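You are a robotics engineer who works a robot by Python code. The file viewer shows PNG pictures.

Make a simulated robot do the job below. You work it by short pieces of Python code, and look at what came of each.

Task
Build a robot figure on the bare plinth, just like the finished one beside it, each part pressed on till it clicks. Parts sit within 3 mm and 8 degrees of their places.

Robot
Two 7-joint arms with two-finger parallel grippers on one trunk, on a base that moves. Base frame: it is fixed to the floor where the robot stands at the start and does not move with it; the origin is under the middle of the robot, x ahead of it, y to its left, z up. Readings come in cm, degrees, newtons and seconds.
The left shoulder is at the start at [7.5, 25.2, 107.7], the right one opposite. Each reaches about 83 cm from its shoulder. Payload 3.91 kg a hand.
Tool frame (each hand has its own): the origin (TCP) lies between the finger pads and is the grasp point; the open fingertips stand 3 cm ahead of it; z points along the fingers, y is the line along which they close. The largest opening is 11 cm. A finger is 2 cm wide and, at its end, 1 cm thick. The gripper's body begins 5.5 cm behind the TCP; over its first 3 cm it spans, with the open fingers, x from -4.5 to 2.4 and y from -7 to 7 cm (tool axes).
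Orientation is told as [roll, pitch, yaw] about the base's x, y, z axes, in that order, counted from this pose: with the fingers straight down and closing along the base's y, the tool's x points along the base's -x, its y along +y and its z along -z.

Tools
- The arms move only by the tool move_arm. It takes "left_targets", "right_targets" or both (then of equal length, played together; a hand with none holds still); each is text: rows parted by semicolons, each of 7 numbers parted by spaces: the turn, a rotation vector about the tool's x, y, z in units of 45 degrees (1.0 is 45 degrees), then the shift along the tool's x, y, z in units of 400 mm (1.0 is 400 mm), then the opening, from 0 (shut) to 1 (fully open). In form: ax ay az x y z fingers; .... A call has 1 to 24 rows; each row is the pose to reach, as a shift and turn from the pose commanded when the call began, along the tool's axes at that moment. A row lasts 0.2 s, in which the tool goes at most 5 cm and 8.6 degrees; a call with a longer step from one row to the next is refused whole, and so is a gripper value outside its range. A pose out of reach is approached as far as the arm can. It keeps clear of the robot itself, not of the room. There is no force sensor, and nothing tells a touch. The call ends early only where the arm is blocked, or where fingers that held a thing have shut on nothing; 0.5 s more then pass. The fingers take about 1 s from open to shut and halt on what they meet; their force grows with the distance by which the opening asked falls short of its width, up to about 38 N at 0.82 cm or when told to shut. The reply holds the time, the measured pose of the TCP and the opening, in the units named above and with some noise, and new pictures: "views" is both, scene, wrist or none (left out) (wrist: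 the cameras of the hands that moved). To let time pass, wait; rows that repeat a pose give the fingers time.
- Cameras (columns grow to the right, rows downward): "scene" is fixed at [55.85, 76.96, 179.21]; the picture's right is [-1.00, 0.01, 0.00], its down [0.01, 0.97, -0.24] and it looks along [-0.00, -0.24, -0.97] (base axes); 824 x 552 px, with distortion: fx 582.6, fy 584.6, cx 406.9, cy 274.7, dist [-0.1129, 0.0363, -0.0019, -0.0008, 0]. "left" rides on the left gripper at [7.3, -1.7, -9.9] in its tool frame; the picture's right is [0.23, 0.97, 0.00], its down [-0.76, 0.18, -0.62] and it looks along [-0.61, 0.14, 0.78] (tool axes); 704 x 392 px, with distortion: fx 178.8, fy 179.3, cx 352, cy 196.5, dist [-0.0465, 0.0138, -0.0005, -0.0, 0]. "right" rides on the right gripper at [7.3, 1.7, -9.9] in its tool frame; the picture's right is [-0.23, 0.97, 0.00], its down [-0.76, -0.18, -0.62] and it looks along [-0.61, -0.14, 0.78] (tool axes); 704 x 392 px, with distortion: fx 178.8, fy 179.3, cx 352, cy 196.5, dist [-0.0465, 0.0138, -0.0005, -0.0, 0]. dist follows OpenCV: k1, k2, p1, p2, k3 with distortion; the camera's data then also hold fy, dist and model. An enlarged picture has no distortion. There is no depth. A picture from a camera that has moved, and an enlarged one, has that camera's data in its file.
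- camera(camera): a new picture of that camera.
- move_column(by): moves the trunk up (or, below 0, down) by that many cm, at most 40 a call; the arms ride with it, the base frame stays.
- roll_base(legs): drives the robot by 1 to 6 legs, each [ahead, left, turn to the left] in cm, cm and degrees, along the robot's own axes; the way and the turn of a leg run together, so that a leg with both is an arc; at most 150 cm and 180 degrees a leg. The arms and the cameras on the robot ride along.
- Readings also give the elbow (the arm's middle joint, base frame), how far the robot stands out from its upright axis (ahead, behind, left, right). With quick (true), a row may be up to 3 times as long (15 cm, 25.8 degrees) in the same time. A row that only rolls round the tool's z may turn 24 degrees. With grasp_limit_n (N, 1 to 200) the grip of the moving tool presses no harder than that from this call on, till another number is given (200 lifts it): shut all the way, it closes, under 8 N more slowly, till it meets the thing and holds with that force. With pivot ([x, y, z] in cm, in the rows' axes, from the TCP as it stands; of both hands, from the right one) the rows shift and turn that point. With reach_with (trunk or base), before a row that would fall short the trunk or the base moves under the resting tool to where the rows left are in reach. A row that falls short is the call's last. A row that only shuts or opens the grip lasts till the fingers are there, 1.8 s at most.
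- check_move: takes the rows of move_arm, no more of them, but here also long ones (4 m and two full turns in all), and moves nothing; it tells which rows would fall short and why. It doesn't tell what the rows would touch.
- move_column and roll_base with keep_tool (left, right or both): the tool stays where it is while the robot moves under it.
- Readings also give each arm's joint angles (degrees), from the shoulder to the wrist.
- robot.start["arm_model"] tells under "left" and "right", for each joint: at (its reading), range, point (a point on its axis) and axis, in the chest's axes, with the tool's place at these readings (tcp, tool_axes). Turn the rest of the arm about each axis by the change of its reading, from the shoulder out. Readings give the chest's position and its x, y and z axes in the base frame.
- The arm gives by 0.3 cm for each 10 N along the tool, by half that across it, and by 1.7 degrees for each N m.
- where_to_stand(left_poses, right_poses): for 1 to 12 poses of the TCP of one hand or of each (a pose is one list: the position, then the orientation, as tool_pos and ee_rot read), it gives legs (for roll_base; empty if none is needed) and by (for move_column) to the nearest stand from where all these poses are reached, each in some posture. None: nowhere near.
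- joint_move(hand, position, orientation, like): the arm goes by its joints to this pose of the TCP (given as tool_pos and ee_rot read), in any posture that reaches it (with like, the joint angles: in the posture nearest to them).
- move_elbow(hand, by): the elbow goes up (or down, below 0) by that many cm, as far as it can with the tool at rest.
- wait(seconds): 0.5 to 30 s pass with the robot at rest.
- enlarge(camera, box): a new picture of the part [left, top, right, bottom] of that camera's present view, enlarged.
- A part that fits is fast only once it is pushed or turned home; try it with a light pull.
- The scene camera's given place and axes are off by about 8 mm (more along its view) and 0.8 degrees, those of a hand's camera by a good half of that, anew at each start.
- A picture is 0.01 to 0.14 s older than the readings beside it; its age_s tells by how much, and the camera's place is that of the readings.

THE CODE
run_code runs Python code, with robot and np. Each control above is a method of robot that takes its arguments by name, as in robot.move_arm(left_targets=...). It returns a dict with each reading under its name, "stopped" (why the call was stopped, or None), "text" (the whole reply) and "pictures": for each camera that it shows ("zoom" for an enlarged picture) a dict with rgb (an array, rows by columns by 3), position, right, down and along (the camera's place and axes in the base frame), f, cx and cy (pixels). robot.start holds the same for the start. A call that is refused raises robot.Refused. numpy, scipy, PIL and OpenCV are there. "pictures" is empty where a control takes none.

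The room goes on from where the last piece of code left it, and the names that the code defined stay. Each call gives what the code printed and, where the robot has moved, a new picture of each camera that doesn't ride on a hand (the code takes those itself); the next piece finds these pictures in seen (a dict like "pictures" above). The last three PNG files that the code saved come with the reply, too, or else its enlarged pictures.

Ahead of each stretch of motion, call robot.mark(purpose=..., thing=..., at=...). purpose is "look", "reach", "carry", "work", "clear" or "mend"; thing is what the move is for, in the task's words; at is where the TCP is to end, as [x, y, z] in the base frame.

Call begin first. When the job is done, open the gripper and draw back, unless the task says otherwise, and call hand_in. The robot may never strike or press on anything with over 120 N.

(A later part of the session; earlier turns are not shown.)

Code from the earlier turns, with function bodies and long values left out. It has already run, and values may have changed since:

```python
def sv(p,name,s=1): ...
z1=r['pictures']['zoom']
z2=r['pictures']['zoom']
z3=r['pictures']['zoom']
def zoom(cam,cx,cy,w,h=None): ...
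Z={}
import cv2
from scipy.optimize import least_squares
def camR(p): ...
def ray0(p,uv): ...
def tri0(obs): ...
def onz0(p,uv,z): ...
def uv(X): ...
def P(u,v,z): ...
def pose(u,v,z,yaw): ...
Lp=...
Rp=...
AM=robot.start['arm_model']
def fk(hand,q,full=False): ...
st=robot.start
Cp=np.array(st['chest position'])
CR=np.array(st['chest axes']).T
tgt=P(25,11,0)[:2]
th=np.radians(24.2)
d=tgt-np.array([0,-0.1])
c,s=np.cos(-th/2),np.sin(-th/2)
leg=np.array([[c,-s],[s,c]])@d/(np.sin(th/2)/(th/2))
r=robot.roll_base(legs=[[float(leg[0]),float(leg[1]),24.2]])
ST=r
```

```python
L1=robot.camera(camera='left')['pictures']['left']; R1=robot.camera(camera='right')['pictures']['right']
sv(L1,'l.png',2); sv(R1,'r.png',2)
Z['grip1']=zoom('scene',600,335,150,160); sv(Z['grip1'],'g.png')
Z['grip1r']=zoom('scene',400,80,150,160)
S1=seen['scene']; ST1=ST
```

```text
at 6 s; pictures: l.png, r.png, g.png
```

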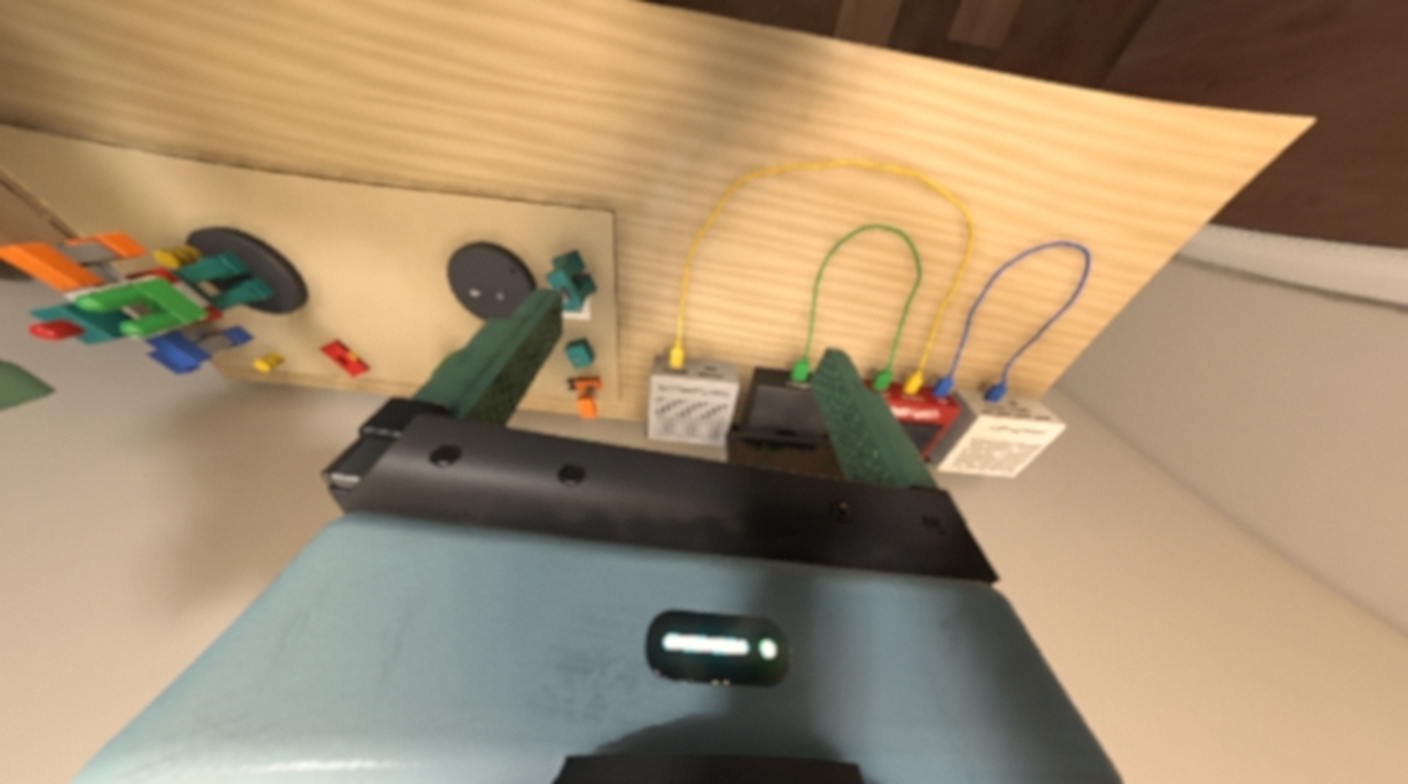

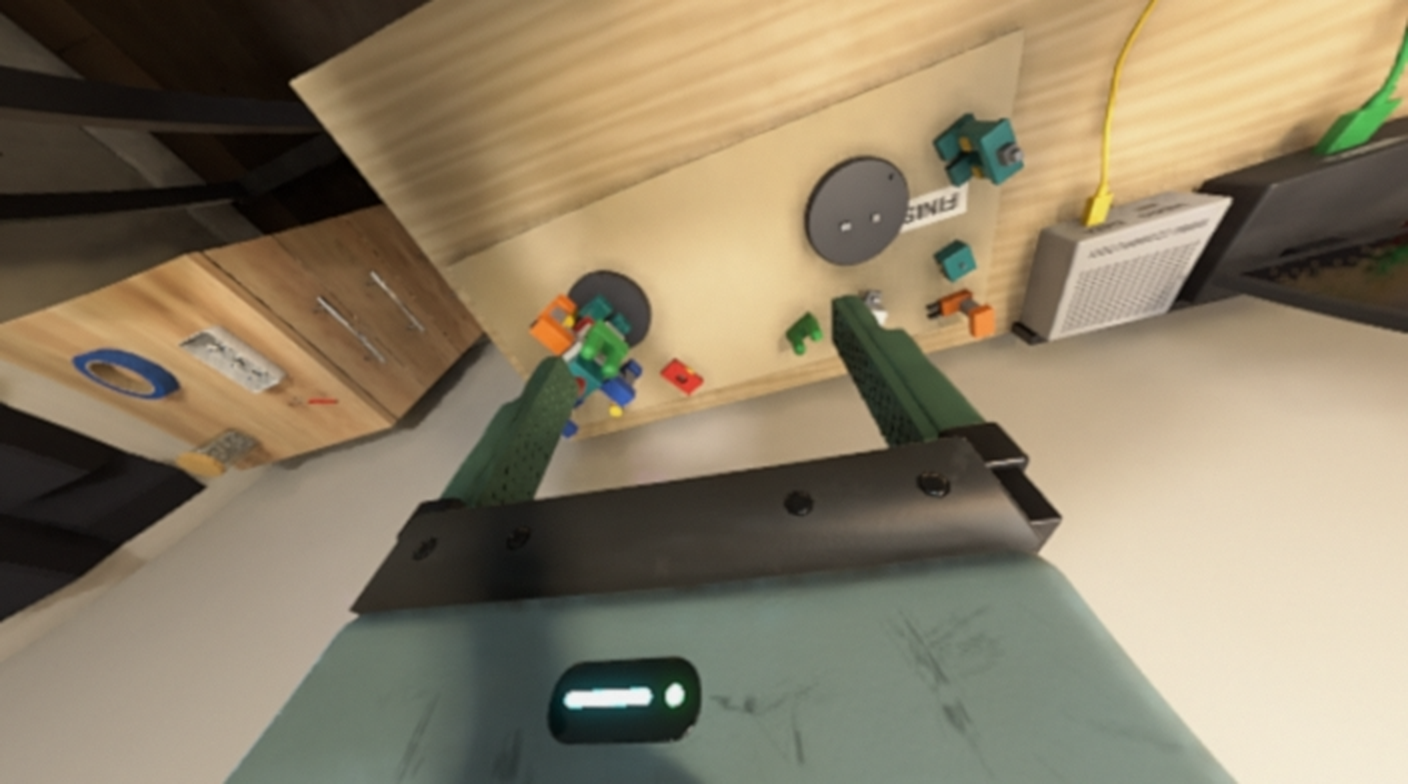

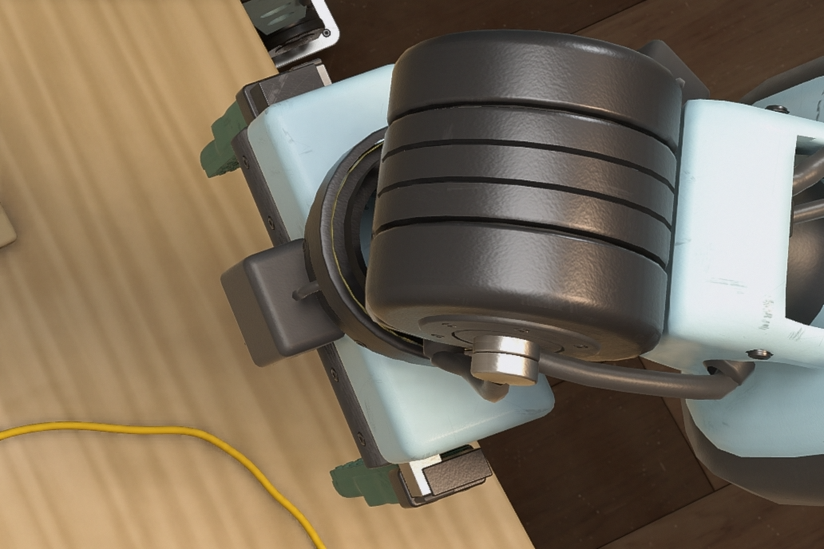

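```python
Z['R1ref']=zoom('right',305,172,130,80)
Z['R1legs']=zoom('right',460,90,130,80)
Z['L1ref']=zoom('left',80,150,160,90)
for k in ['R1ref','R1legs','L1ref']: sv(Z[k],k+'.png',2); print(Z[k]['f'])
```

```text
856.4
821.7
745.3
at 6 s; pictures: R1ref.png, R1legs.png, L1ref.png
```

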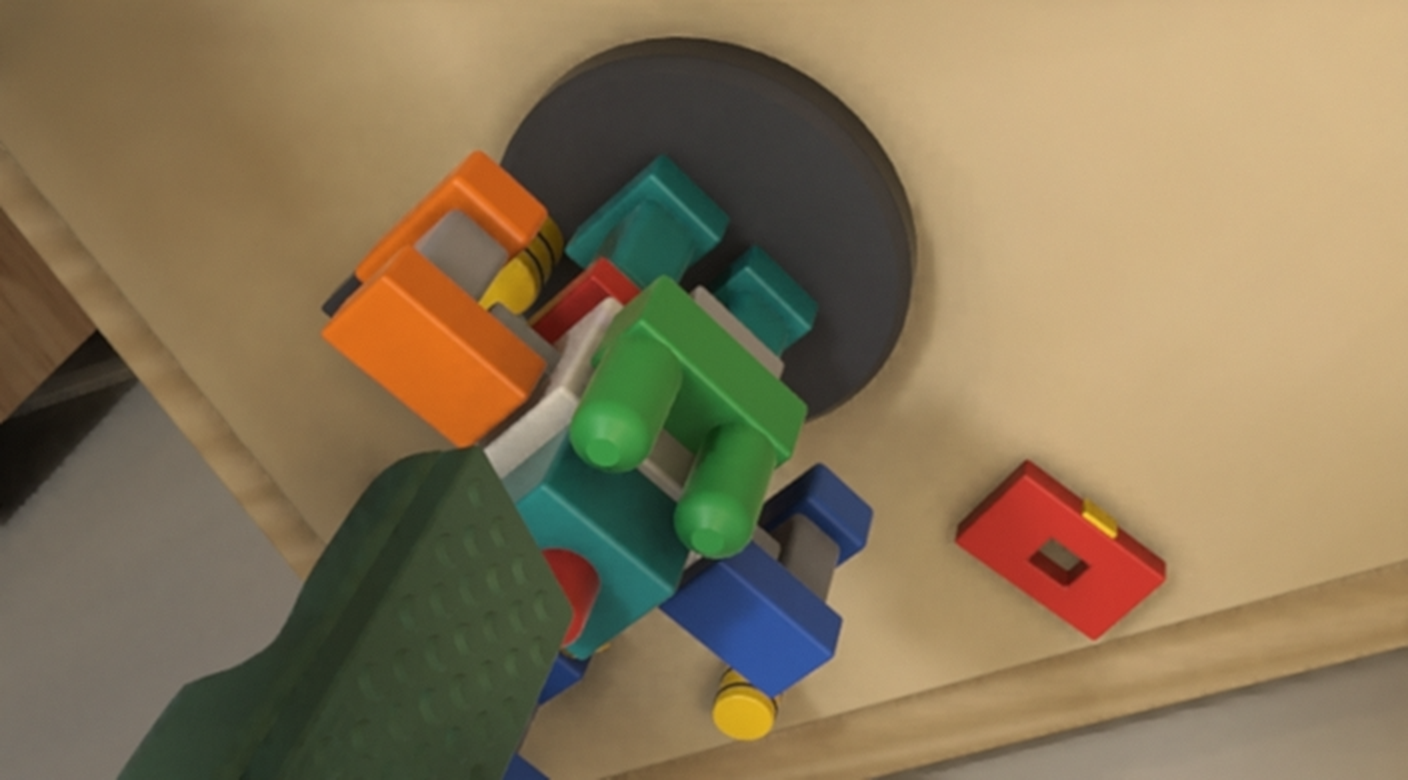

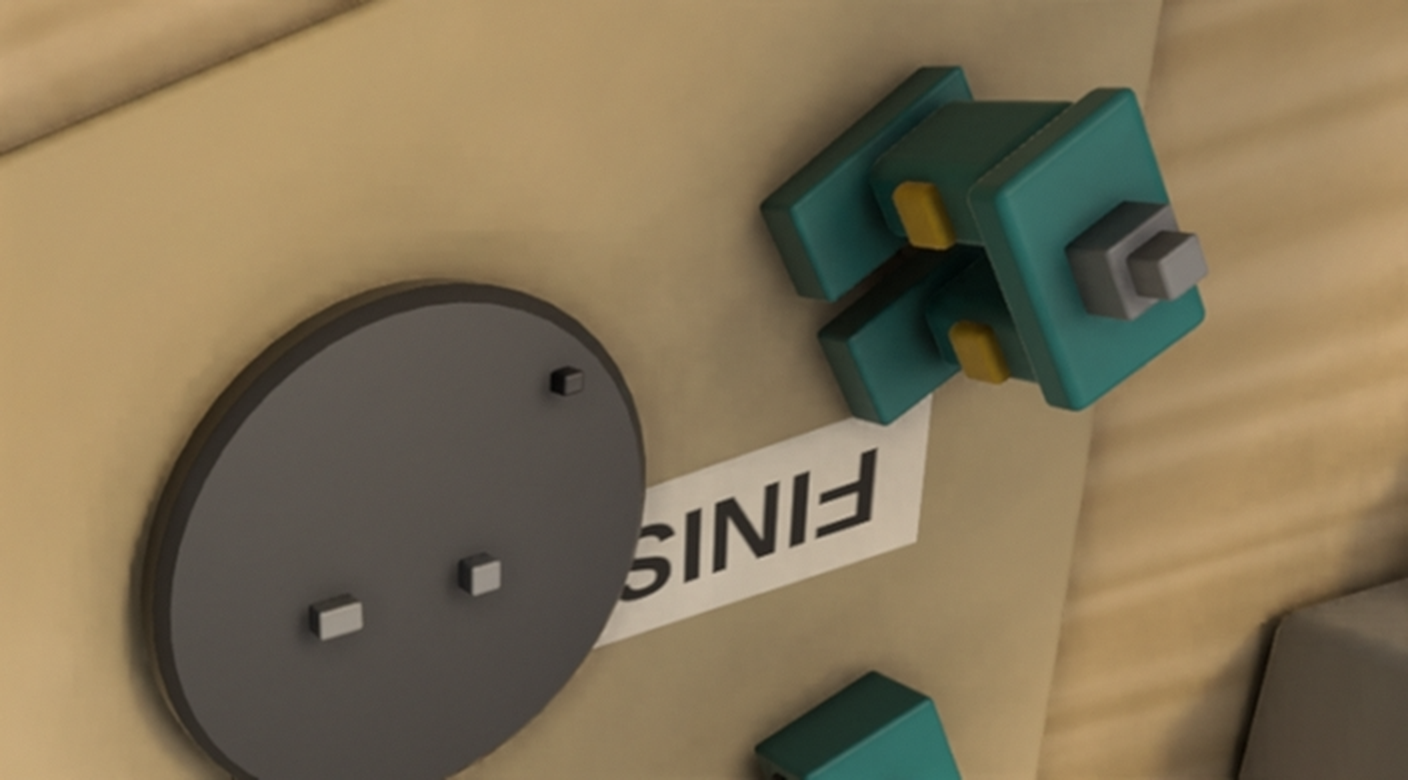

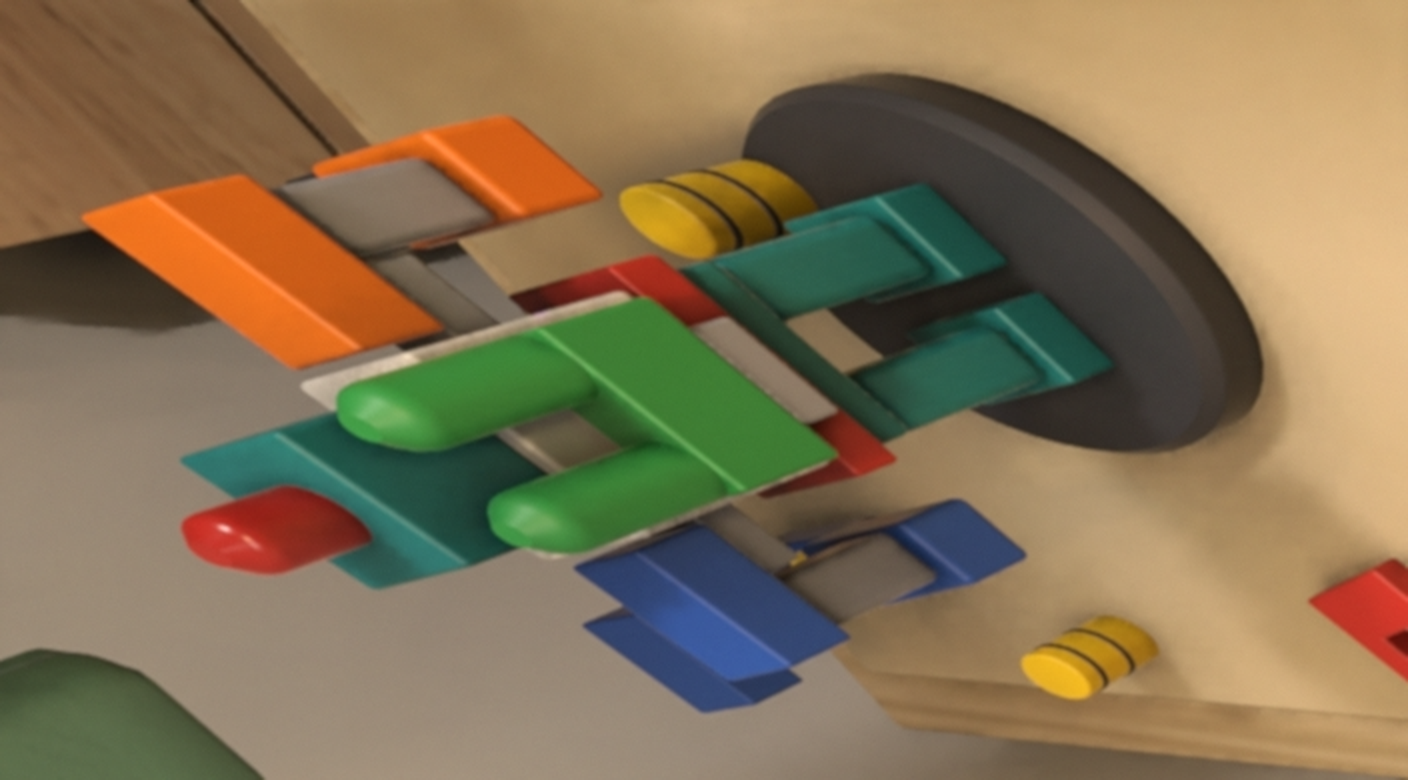

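```python
Z['R1ho']=zoom('right',445,150,120,66)
Z['R1belt']=zoom('right',360,182,120,66)
Z['L1legs']=zoom('left',270,165,150,95)
for k in ['R1ho','R1belt','L1legs']: sv(Z[k],k+'.png',2); print(Z[k]['f'])
```

```text
1006.4
1039.8
713.0
at 6 s; pictures: R1ho.png, R1belt.png, L1legs.png
```

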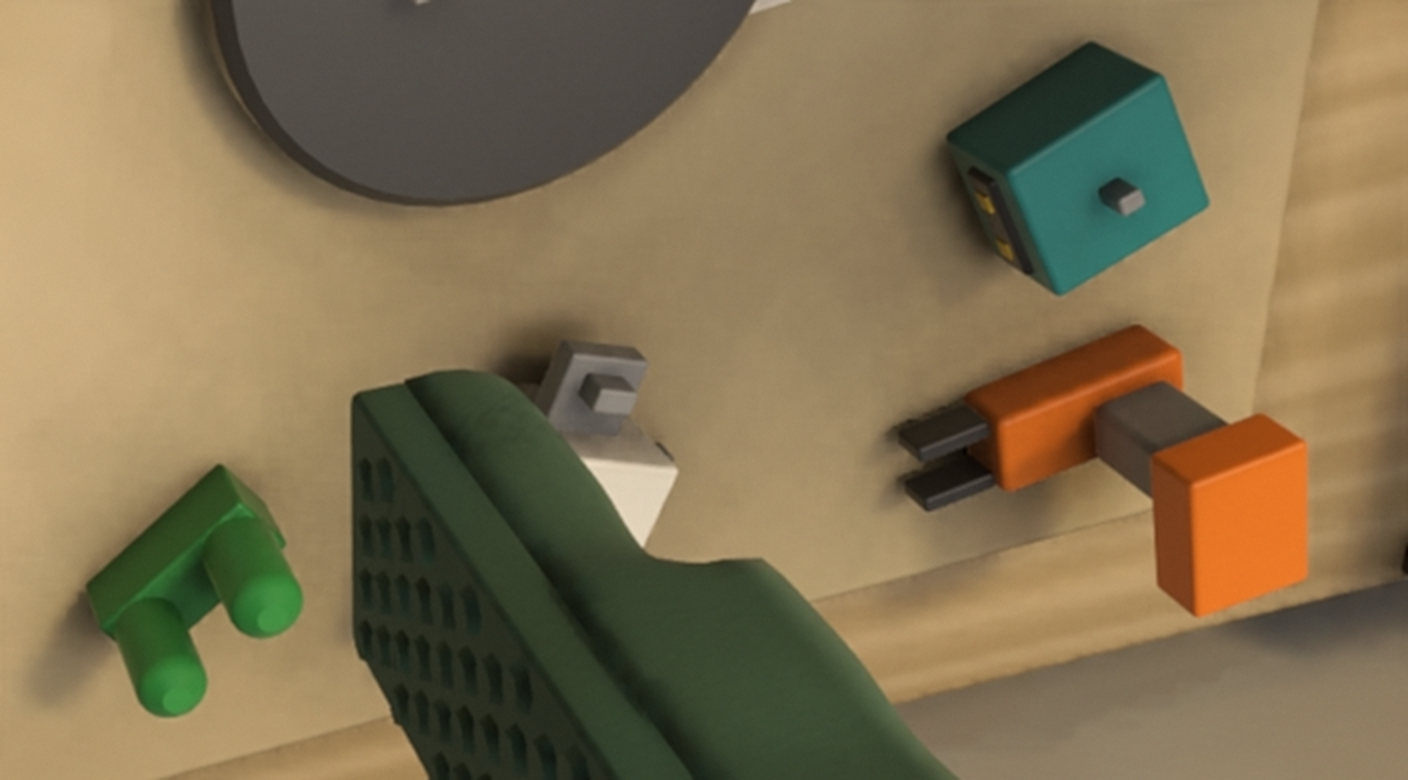

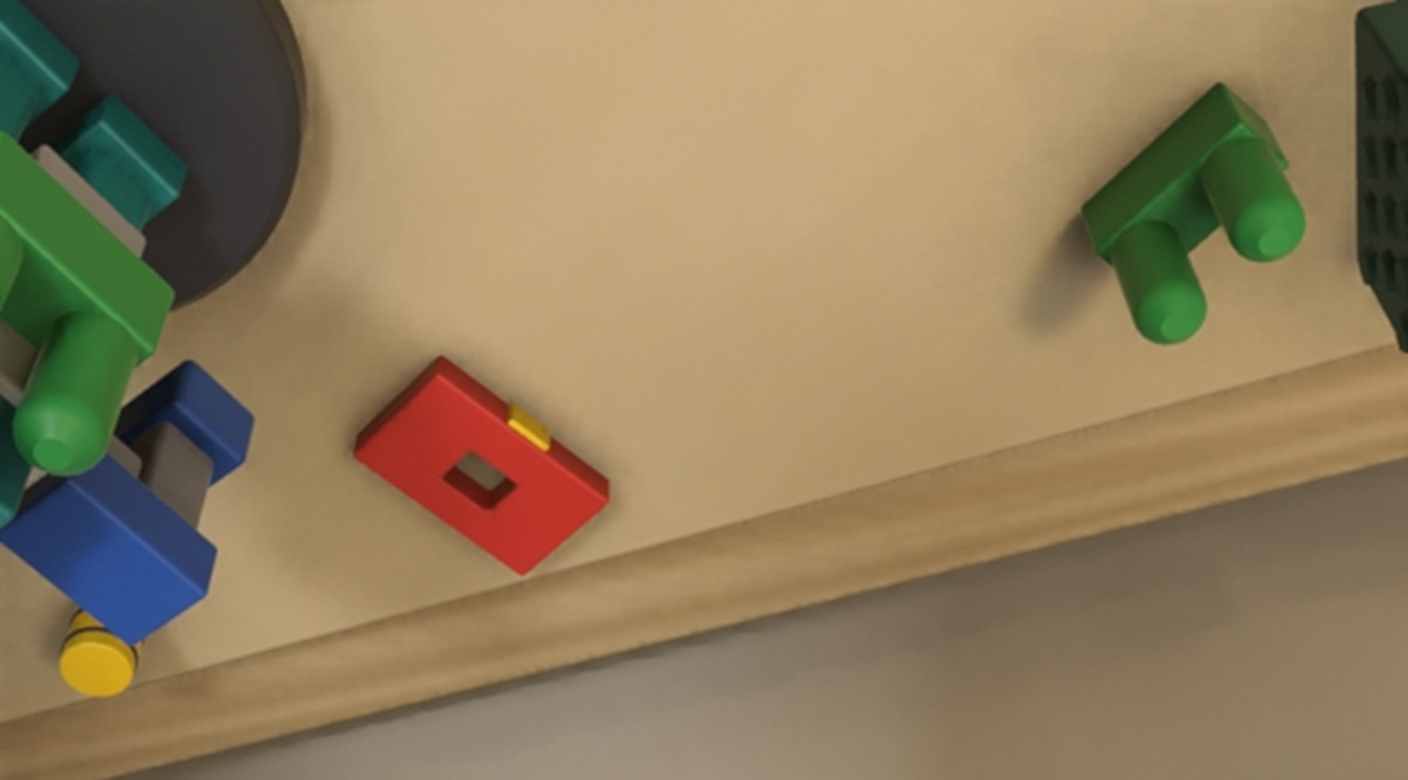

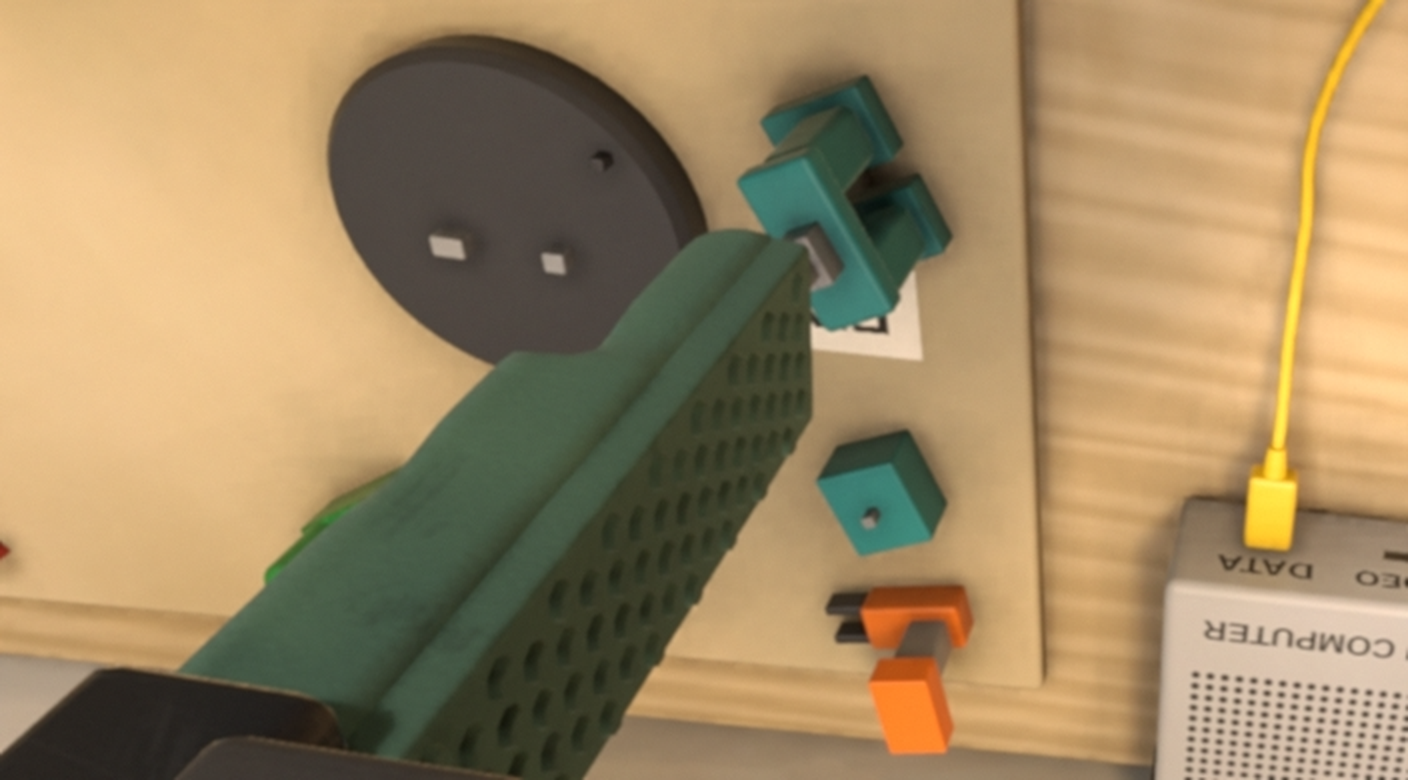

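```python
Z['z1']=z1;Z['z2']=z2;Z['z3']=z3
def camof(k): return 'left' if k[0]=='L' else 'right' if k[0]=='R' else 'scene'
h=lambda a,b:(a/2-.25,b/2-.25)
PTS={
'peg1':{'plinth':(362,209),'L0a':(242,179),'R0a':(345,147),'R1legs':h(340,621),'L1legs':h(447,247)},
'peg2':{'plinth':(411,326),'L0a':(298,171),'R0a':(433,104),'R1legs':h(485,579),'L1legs':h(553,264)},
'peg3':{'plinth':(568,340),'L0a':(323,112),'R0a':(493,8),'R1legs':h(573,383),'L1legs':h(596,163)},
'headpeg':{'ho':(583,183),'L0a':(470,257),'R0b':(416,264),'R1ho':h(1130,203),'L1legs':h(868,521)},
'legspeg':{'legs':(443,212),'R0b':(619,97),'R1legs':h(1182,266)},
'torsopeg':{'torso':(395,219),'L0a':(295,349),'R0a':(409,337)},
'torsoRpeg':{'torso':(640,241),'L0a':(310,296),'R1ho':h(616,401)},
'bp1':{'bp':(290,172),'R1ho':h(173,698),'R1belt':h(1175,325)},
'bp2':{'bp':(463,285),'R1ho':h(272,619),'R1belt':h(1274,243),'L0a':(194,352)},
'barrel':{'blue':(330,438),'R1belt':h(97,667),'R1ref':h(744,716),'L1ref':h(1054,675)},
'rbpL':{'ref':(410,228),'R1ref':h(708,540),'L1ref':h(508,525)},
'rbpR':{'ref':(471,176),'R1ref':h(603,450),'L1ref':h(358,420)},
'rant':{'ref':(374,111),'L1ref':h(205,540)},
'rorBO':{'ref':(550,93),'R1ref':h(385,277),'L1ref':h(152,196)},
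'rblBO':{'ref':(278,311),'R1ref':h(833,655),'L1ref':h(790,668)},
'label':{'z2':(468,366),'R1legs':h(917,541),'L1legs':h(923,360)},
'matBL':{'z2':(267,529),'L1legs':h(1040,686)},
'orFI':{'ho':(152,405),'R1ho':h(1197,616),'L1legs':h(888,753),'L0a':(498,382)},
'ant':{'blue':(588,88),'R0ref':(190,305)},
}
def projc(p,X,m):
    R=camR(p);o=np.array(p['position'])+R@m[3:];R=R@cv2.Rodrigues(np.radians(m[:3]))[0]
    c=(X-o)@R;return np.stack([p['f']*c[...,0]/c[...,2]+p['cx'],p['f']*c[...,1]/c[...,2]+p['cy']],-1)
names=list(PTS);CI={'scene':0,'left':1,'right':2}
x0=np.concatenate([np.zeros(18)]+[tri0([(Z[k],v) for k,v in PTS[n].items()])[0] for n in names])
sig=np.array([.5,.5,.5,.5,.5,1.0]+[.3,.3,.3,.3,.3,.45]*2)
def res(x):
    o=[x[:18]/sig]
    for i,n in enumerate(names):
        for k,v in PTS[n].items():
            c=CI[camof(k)];o.append((projc(Z[k],x[18+3*i:21+3*i],x[6*c:6*c+6])-v)/1.5)
    return np.concatenate(o)
s=least_squares(res,x0,loss='soft_l1');M0=s.x[:18].reshape(3,6);print(M0,np.sqrt(np.mean(s.fun[18:]**2))*1.5)
j=18
for i,n in enumerate(names):
    X=s.x[18+3*i:21+3*i];m=len(PTS[n]);print(n,X,uv(X),np.round(s.fun[j:j+2*m]*1.5,1));j+=2*m
```

```text
[[ 0.557 -0.547 -1.062 -0.148 -0.878  0.593]
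 [-0.012 -0.168  0.106  0.018  0.089 -0.244]
 [ 0.044  0.234 -0.075  0.047 -0.07   0.264]] 0.9159284000728154
peg1 [59.146 48.782 81.311] [73.981 20.12  81.311] [-0.2  0.2 -0.7 -1.   0.4 -0.4  0.1  0.8 -0.5 -0.4]
peg2 [57.969 51.564 81.316] [74.052 23.141 81.316] [-0.4 -0.1 -0.5 -0.7  0.4 -0.1  0.2  0.5  0.3 -0.7]
peg3 [54.328 51.825 81.133] [70.841 24.877 81.133] [ 0.2  0.4 -0.1  1.9  0.2 -0.6 -1.4  0.3 -0.  -0.6]
headpeg [61.202 62.661 82.035] [81.566 31.924 82.035] [-0.  -0.2  0.3  0.3 -0.2  0.9 -0.  -0.9  0.9  0.8]
legspeg [51.225 58.419 86.856] [70.727 32.164 86.856] [ 0.6 -0.  -0.2  0.1  0.1  1.3]
torsopeg [69.192 54.69  83.514] [85.568 21.371 83.514] [ 0.  -0.1  0.9  0.  -0.2  0.1]
torsoRpeg [65.998 54.679 82.236] [82.652 22.676 82.236] [ 0.1  0.1 -0.2  0.2 -0.2  0.2]
bp1 [72.727 47.357 83.851] [85.772 13.233 83.851] [-0.1 -0.1  0.9  0.2 -0.6 -0.5]
bp2 [70.61  48.744 83.924] [84.413 15.368 83.924] [-0.   0.2 -0.  -0.3  0.  -0.8 -1.4  2.9]
barrel [87.006 24.787 81.162] [ 89.497 -13.213  81.162] [ 0.3  0.6 -0.6  0.3 -0.8  0.7  0.1  0.1]
rbpL [71.437 26.994 93.296] [76.217 -4.795 93.296] [ 0.4 -0.6 -0.4 -0.8  0.5  2.5]
rbpR [69.666 25.2   93.262] [73.864 -5.702 93.262] [ 0.  -0.1 -0.1 -0.4  0.1  0.5]
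rant [72.397 24.103 95.101] [75.902 -7.825 95.101] [ 0.4 -0.7  0.4  0.4]
rorBO [67.626 21.129 91.393] [70.329 -8.572 91.393] [-0.8 -0.4  2.8 -0.  -0.4 -1.5]
rblBO [75.742 29.02  91.36 ] [80.973 -4.72  91.36 ] [-0.1  6.2 -0.6  1.3 -0.9 -1.7]
label [56.435 61.858 79.133] [76.89  33.154 79.133] [-0.8  0.3  0.3 -0.3 -0.5 -0.5]
matBL [67.452 70.968 78.809] [90.681 36.923 78.809] [-0.2 -0.6  0.9  0.1]
orFI [68.114 66.768 84.563] [89.556 32.823 84.563] [-0.2 -0.4  0.4 -0.   2.7  0.6 -0.2 -0.8]
ant [81.678 14.827 80.395] [ 80.543 -20.098  80.395] [-0.2 -0.2  0.3 -0.8]
at 6 s; pictures: none, as the robot has not moved
```

```python
def ray(k,uvp):
    p=Z[k];m=M0[CI[camof(k)]];R=camR(p);o=np.array(p['position'])+R@m[3:];R=R@cv2.Rodrigues(np.radians(m[:3]))[0]
    d=R@np.array([(uvp[0]-p['cx'])/p['f'],(uvp[1]-p['cy'])/p['f'],1]);return o,d/np.linalg.norm(d)
def tri(**obs):
    A=np.zeros((3,3));b=np.zeros(3);rs=[]
    for k,u in obs.items():
        o,d=ray(k,u);M=np.eye(3)-np.outer(d,d);A+=M;b+=M@o;rs.append((o,M))
    X=np.linalg.solve(A,b);return X,max(np.linalg.norm(M@(X-o)) for o,M in rs)
def onz(k,u,z):
    o,d=ray(k,u);return o+d*(z-o[2])/d[2]
def quad(n,k,us,z):
    Q=np.array([onz(k,u,z) for u in us]);e=np.roll(Q,-1,0)-Q
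    print(n,'c',Q.mean(0),'len',np.linalg.norm(e,axis=1),'ang',np.degrees(np.arctan2(e[:,1],e[:,0])))
print('hip',tri(legs=(484,64),R1legs=h(997,190),L1legs=h(738,183)))
print('step',tri(legs=(446,161),R1legs=h(1103,256)))
print('foot',tri(legs=(429,73),R1legs=h(790,206),L1legs=h(761,122)))
print('head',tri(ho=(592,70),R1ho=h(1010,172),L1legs=h(818,482)))
print('torso',tri(torso=(559,349),R1ho=h(679,468),L0a=(332,318)))
print('brk',tri(torso=(692,310),R1ho=h(646,360)))
print('belt',tri(belt=(193,352),R1belt=h(524,575),R1ref=h(1097,640)))
print('bp',tri(bp=(513,441),R1belt=h(1240,122),R1ho=h(240,502)))
print('orfore',tri(ho=(302,254),R1ho=h(998,421),L1legs=h(860,608)))
print('backbrk',tri(torso=(510,503),L0a=(345,296)))
quad('hip','legs',[(484,61),(608,163),(389,424),(263,320)],85.0)
quad('step','legs',[(446,161),(502,207),(433,289),(377,242)],86.0)
quad('lpeg','legs',[(447,176),(479,202),(439,249),(408,223)],86.85)
quad('feet','legs',[(429,72),(604,215),(365,501),(190,356)],79.8)
quad('footL','legs',[(291,237),(466,380),(365,501),(190,356)],79.8)
quad('head','ho',[(592,69),(706,179),(581,311),(466,201)],81.5)
quad('torso','torso',[(246,120),(567,121),(559,349),(235,348)],82.8)
quad('tpeg','torso',[(362,199),(430,199),(428,240),(360,240)],83.5)
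quad('brk','torso',[(141,197),(694,199),(692,310),(136,309)],81.5)
quad('rpeg','torso',[(623,214),(658,214),(657,269),(622,269)],82.23)
quad('lpeg','torso',[(155,212),(190,212),(188,268),(153,268)],82.23)
quad('bbrk','torso',[(339,392),(512,393),(510,504),(335,503)],79.5)
quad('bpeg','torso',[(381,429),(451,429),(451,461),(380,461)],80.2)
quad('belt','belt',[(447,60),(624,186),(372,480),(193,352)],79.75)
quad('bhole','belt',[(412,206),(467,247),(399,326),(343,286)],79.6)
quad('bp','bp',[(320,160),(586,337),(513,441),(247,266)],80.9)
quad('orblock','ho',[(318,296),(379,397),(213,504),(152,405)],84.56)
quad('orfore','ho',[(302,253),(406,421),(318,478),(214,309)],80.2)
quad('blblock','blue',[(292,50),(337,101),(231,186),(185,133)],84.56)
quad('plinth','plinth',[(193,270),(403,68),(615,270),(403,475)],80.6)
quad('plinthO','plinth',[(182,272),(403,62),(626,272),(403,492)],80.35)
quad('peg1','plinth',[(344,197),(368,188),(381,221),(357,231)],81.3)
quad('peg2','plinth',[(395,319),(418,310),(428,333),(404,342)],81.3)
print('blue fore',onz('blue',(368,274),80.2),onz('blue',(426,230),80.2))
quad('rhead','ref',[(390,85),(443,141),(368,205),(316,148)],93.4)
quad('rorange','ref',[(508,52),(550,93),(473,153),(433,113)],91.38)
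quad('rblue','ref',[(316,214),(354,251),(278,311),(240,274)],91.38)
```

```text
hip (array([50.587, 56.06 , 84.907]), np.float64(0.08591021909516691))
step (array([51.176, 57.589, 86.046]), np.float64(0.026024209563298498))
foot (array([51.095, 55.219, 80.248]), np.float64(0.07528104288897149))
head (array([61.123, 60.636, 81.357]), np.float64(0.033307988383795596))
torso (array([67.014, 56.291, 82.679]), np.float64(0.02544593964005167))
brk (array([65.384, 55.431, 81.347]), np.float64(0.04660482186357326))
belt (array([84.013, 35.097, 79.739]), np.float64(0.04344835407275846))
bp (array([70.601, 49.303, 78.777]), np.float64(0.10100746018051145))
orfore (array([66.135, 63.702, 80.508]), np.float64(0.06771055315940319))
backbrk (array([67.954, 57.851, 79.604]), np.float64(0.0037334996390564674))
hip c [51.225 58.458 85.   ] len [2.117 4.536 2.135 4.549] ang [ 140.239   50.486  -39.406 -129.74 ]
step c [51.234 58.424 86.   ] len [0.943 1.414 0.949 1.407] ang [ 140.415   50.486  -40.058 -129.747]
lpeg c [51.229 58.425 86.85 ] len [0.532 0.808 0.521 0.8  ] ang [ 140.742   50.202  -40.084 -129.034]
feet c [51.502 58.109 79.8  ] len [3.142 5.217 3.129 5.222] ang [ 140.487   50.553  -39.417 -129.304]
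footL c [52.462 59.282 79.8  ] len [3.124 2.194 3.129 2.183] ang [ 140.772   50.585  -39.417 -129.543]
head c [61.171 62.706 81.5  ] len [2.76  3.111 2.756 3.139] ang [ 136.794   47.505  -42.636 -132.434]
torso c [69.19  54.741 82.8  ] len [4.392 3.178 4.397 3.179] ang [-179.557   90.229    0.455  -89.866]
tpeg c [69.194 54.695 83.5  ] len [0.921 0.568 0.92  0.568] ang [-179.371   89.731    0.631  -90.134]
brk c [69.164 54.728 81.5  ] len [7.647 1.566 7.657 1.581] ang [-179.583   90.926    0.528  -89.463]
rpeg c [66.    54.683 82.23 ] len [0.48  0.771 0.479 0.771] ang [-179.37    90.988    0.632  -88.943]
lpeg c [72.42  54.733 82.23 ] len [0.48  0.785 0.479 0.785] ang [-179.37    90.938    0.632  -88.993]
bbrk c [69.198 57.068 79.5  ] len [2.425 1.576 2.443 1.577] ang [-179.7     91.281    0.309  -89.389]
bpeg c [69.221 57.161 80.2  ] len [0.973 0.452 0.986 0.451] ang [-179.362   92.416    0.639  -89.206]
belt c [81.164 33.84  79.75 ] len [3.141 5.343 3.151 5.361] ang [ 144.168   53.938  -35.512 -126.164]
bhole c [81.261 33.741 79.6  ] len [0.992 1.443 0.991 1.464] ang [ 143.115   53.936  -35.642 -126.018]
bp c [71.633 48.077 80.9  ] len [3.991 1.547 3.963 1.577] ang [ 146.578   57.858  -33.002 -121.152]
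orblock c [66.233 66.676 84.56 ] len [1.971 3.217 1.933 3.248] ang [ 122.862   33.64   -56.216 -145.705]
orfore c [65.962 65.628 80.2  ] len [3.455 1.789 3.462 1.793] ang [ 123.459   33.722  -56.467 -146.48 ]
blblock c [88.234 18.267 84.56 ] len [1.786 3.229 1.834 3.224] ang [ 131.185   44.418  -48.903 -136.436]
plinth c [58.171 50.032 80.6  ] len [6.934 6.998 6.933 6.934] ang [-134.054  135.823   45.414  -44.164]
plinthO c [58.175 50.053 80.35 ] len [7.272 7.338 7.38  7.384] ang [-134.395  136.147   45.962  -44.693]
peg1 c [59.13  48.778 81.3  ] len [0.598 0.854 0.605 0.876] ang [-158.043  111.717   24.043  -68.762]
peg2 c [57.955 51.563 81.3  ] len [0.572 0.595 0.593 0.586] ang [-157.362  113.659   21.773  -68.34 ]
blue fore [86.752 19.86  80.2  ] [85.427 18.651 80.2  ]
rhead c [72.517 24.233 93.4  ] len [2.589 3.115 2.58  3.087] ang [ 131.987   45.293  -48.648 -134.51 ]
rorange c [69.451 21.493 91.38 ] len [2.011 3.175 1.93  3.164] ang [ 133.764   42.509  -46.555 -136.038]
rblue c [75.254 27.143 91.38 ] len [1.791 3.066 1.782 3.076] ang [ 134.715   42.883  -44.953 -136.943]
at 6 s; pictures: none, as the robot has not moved
```

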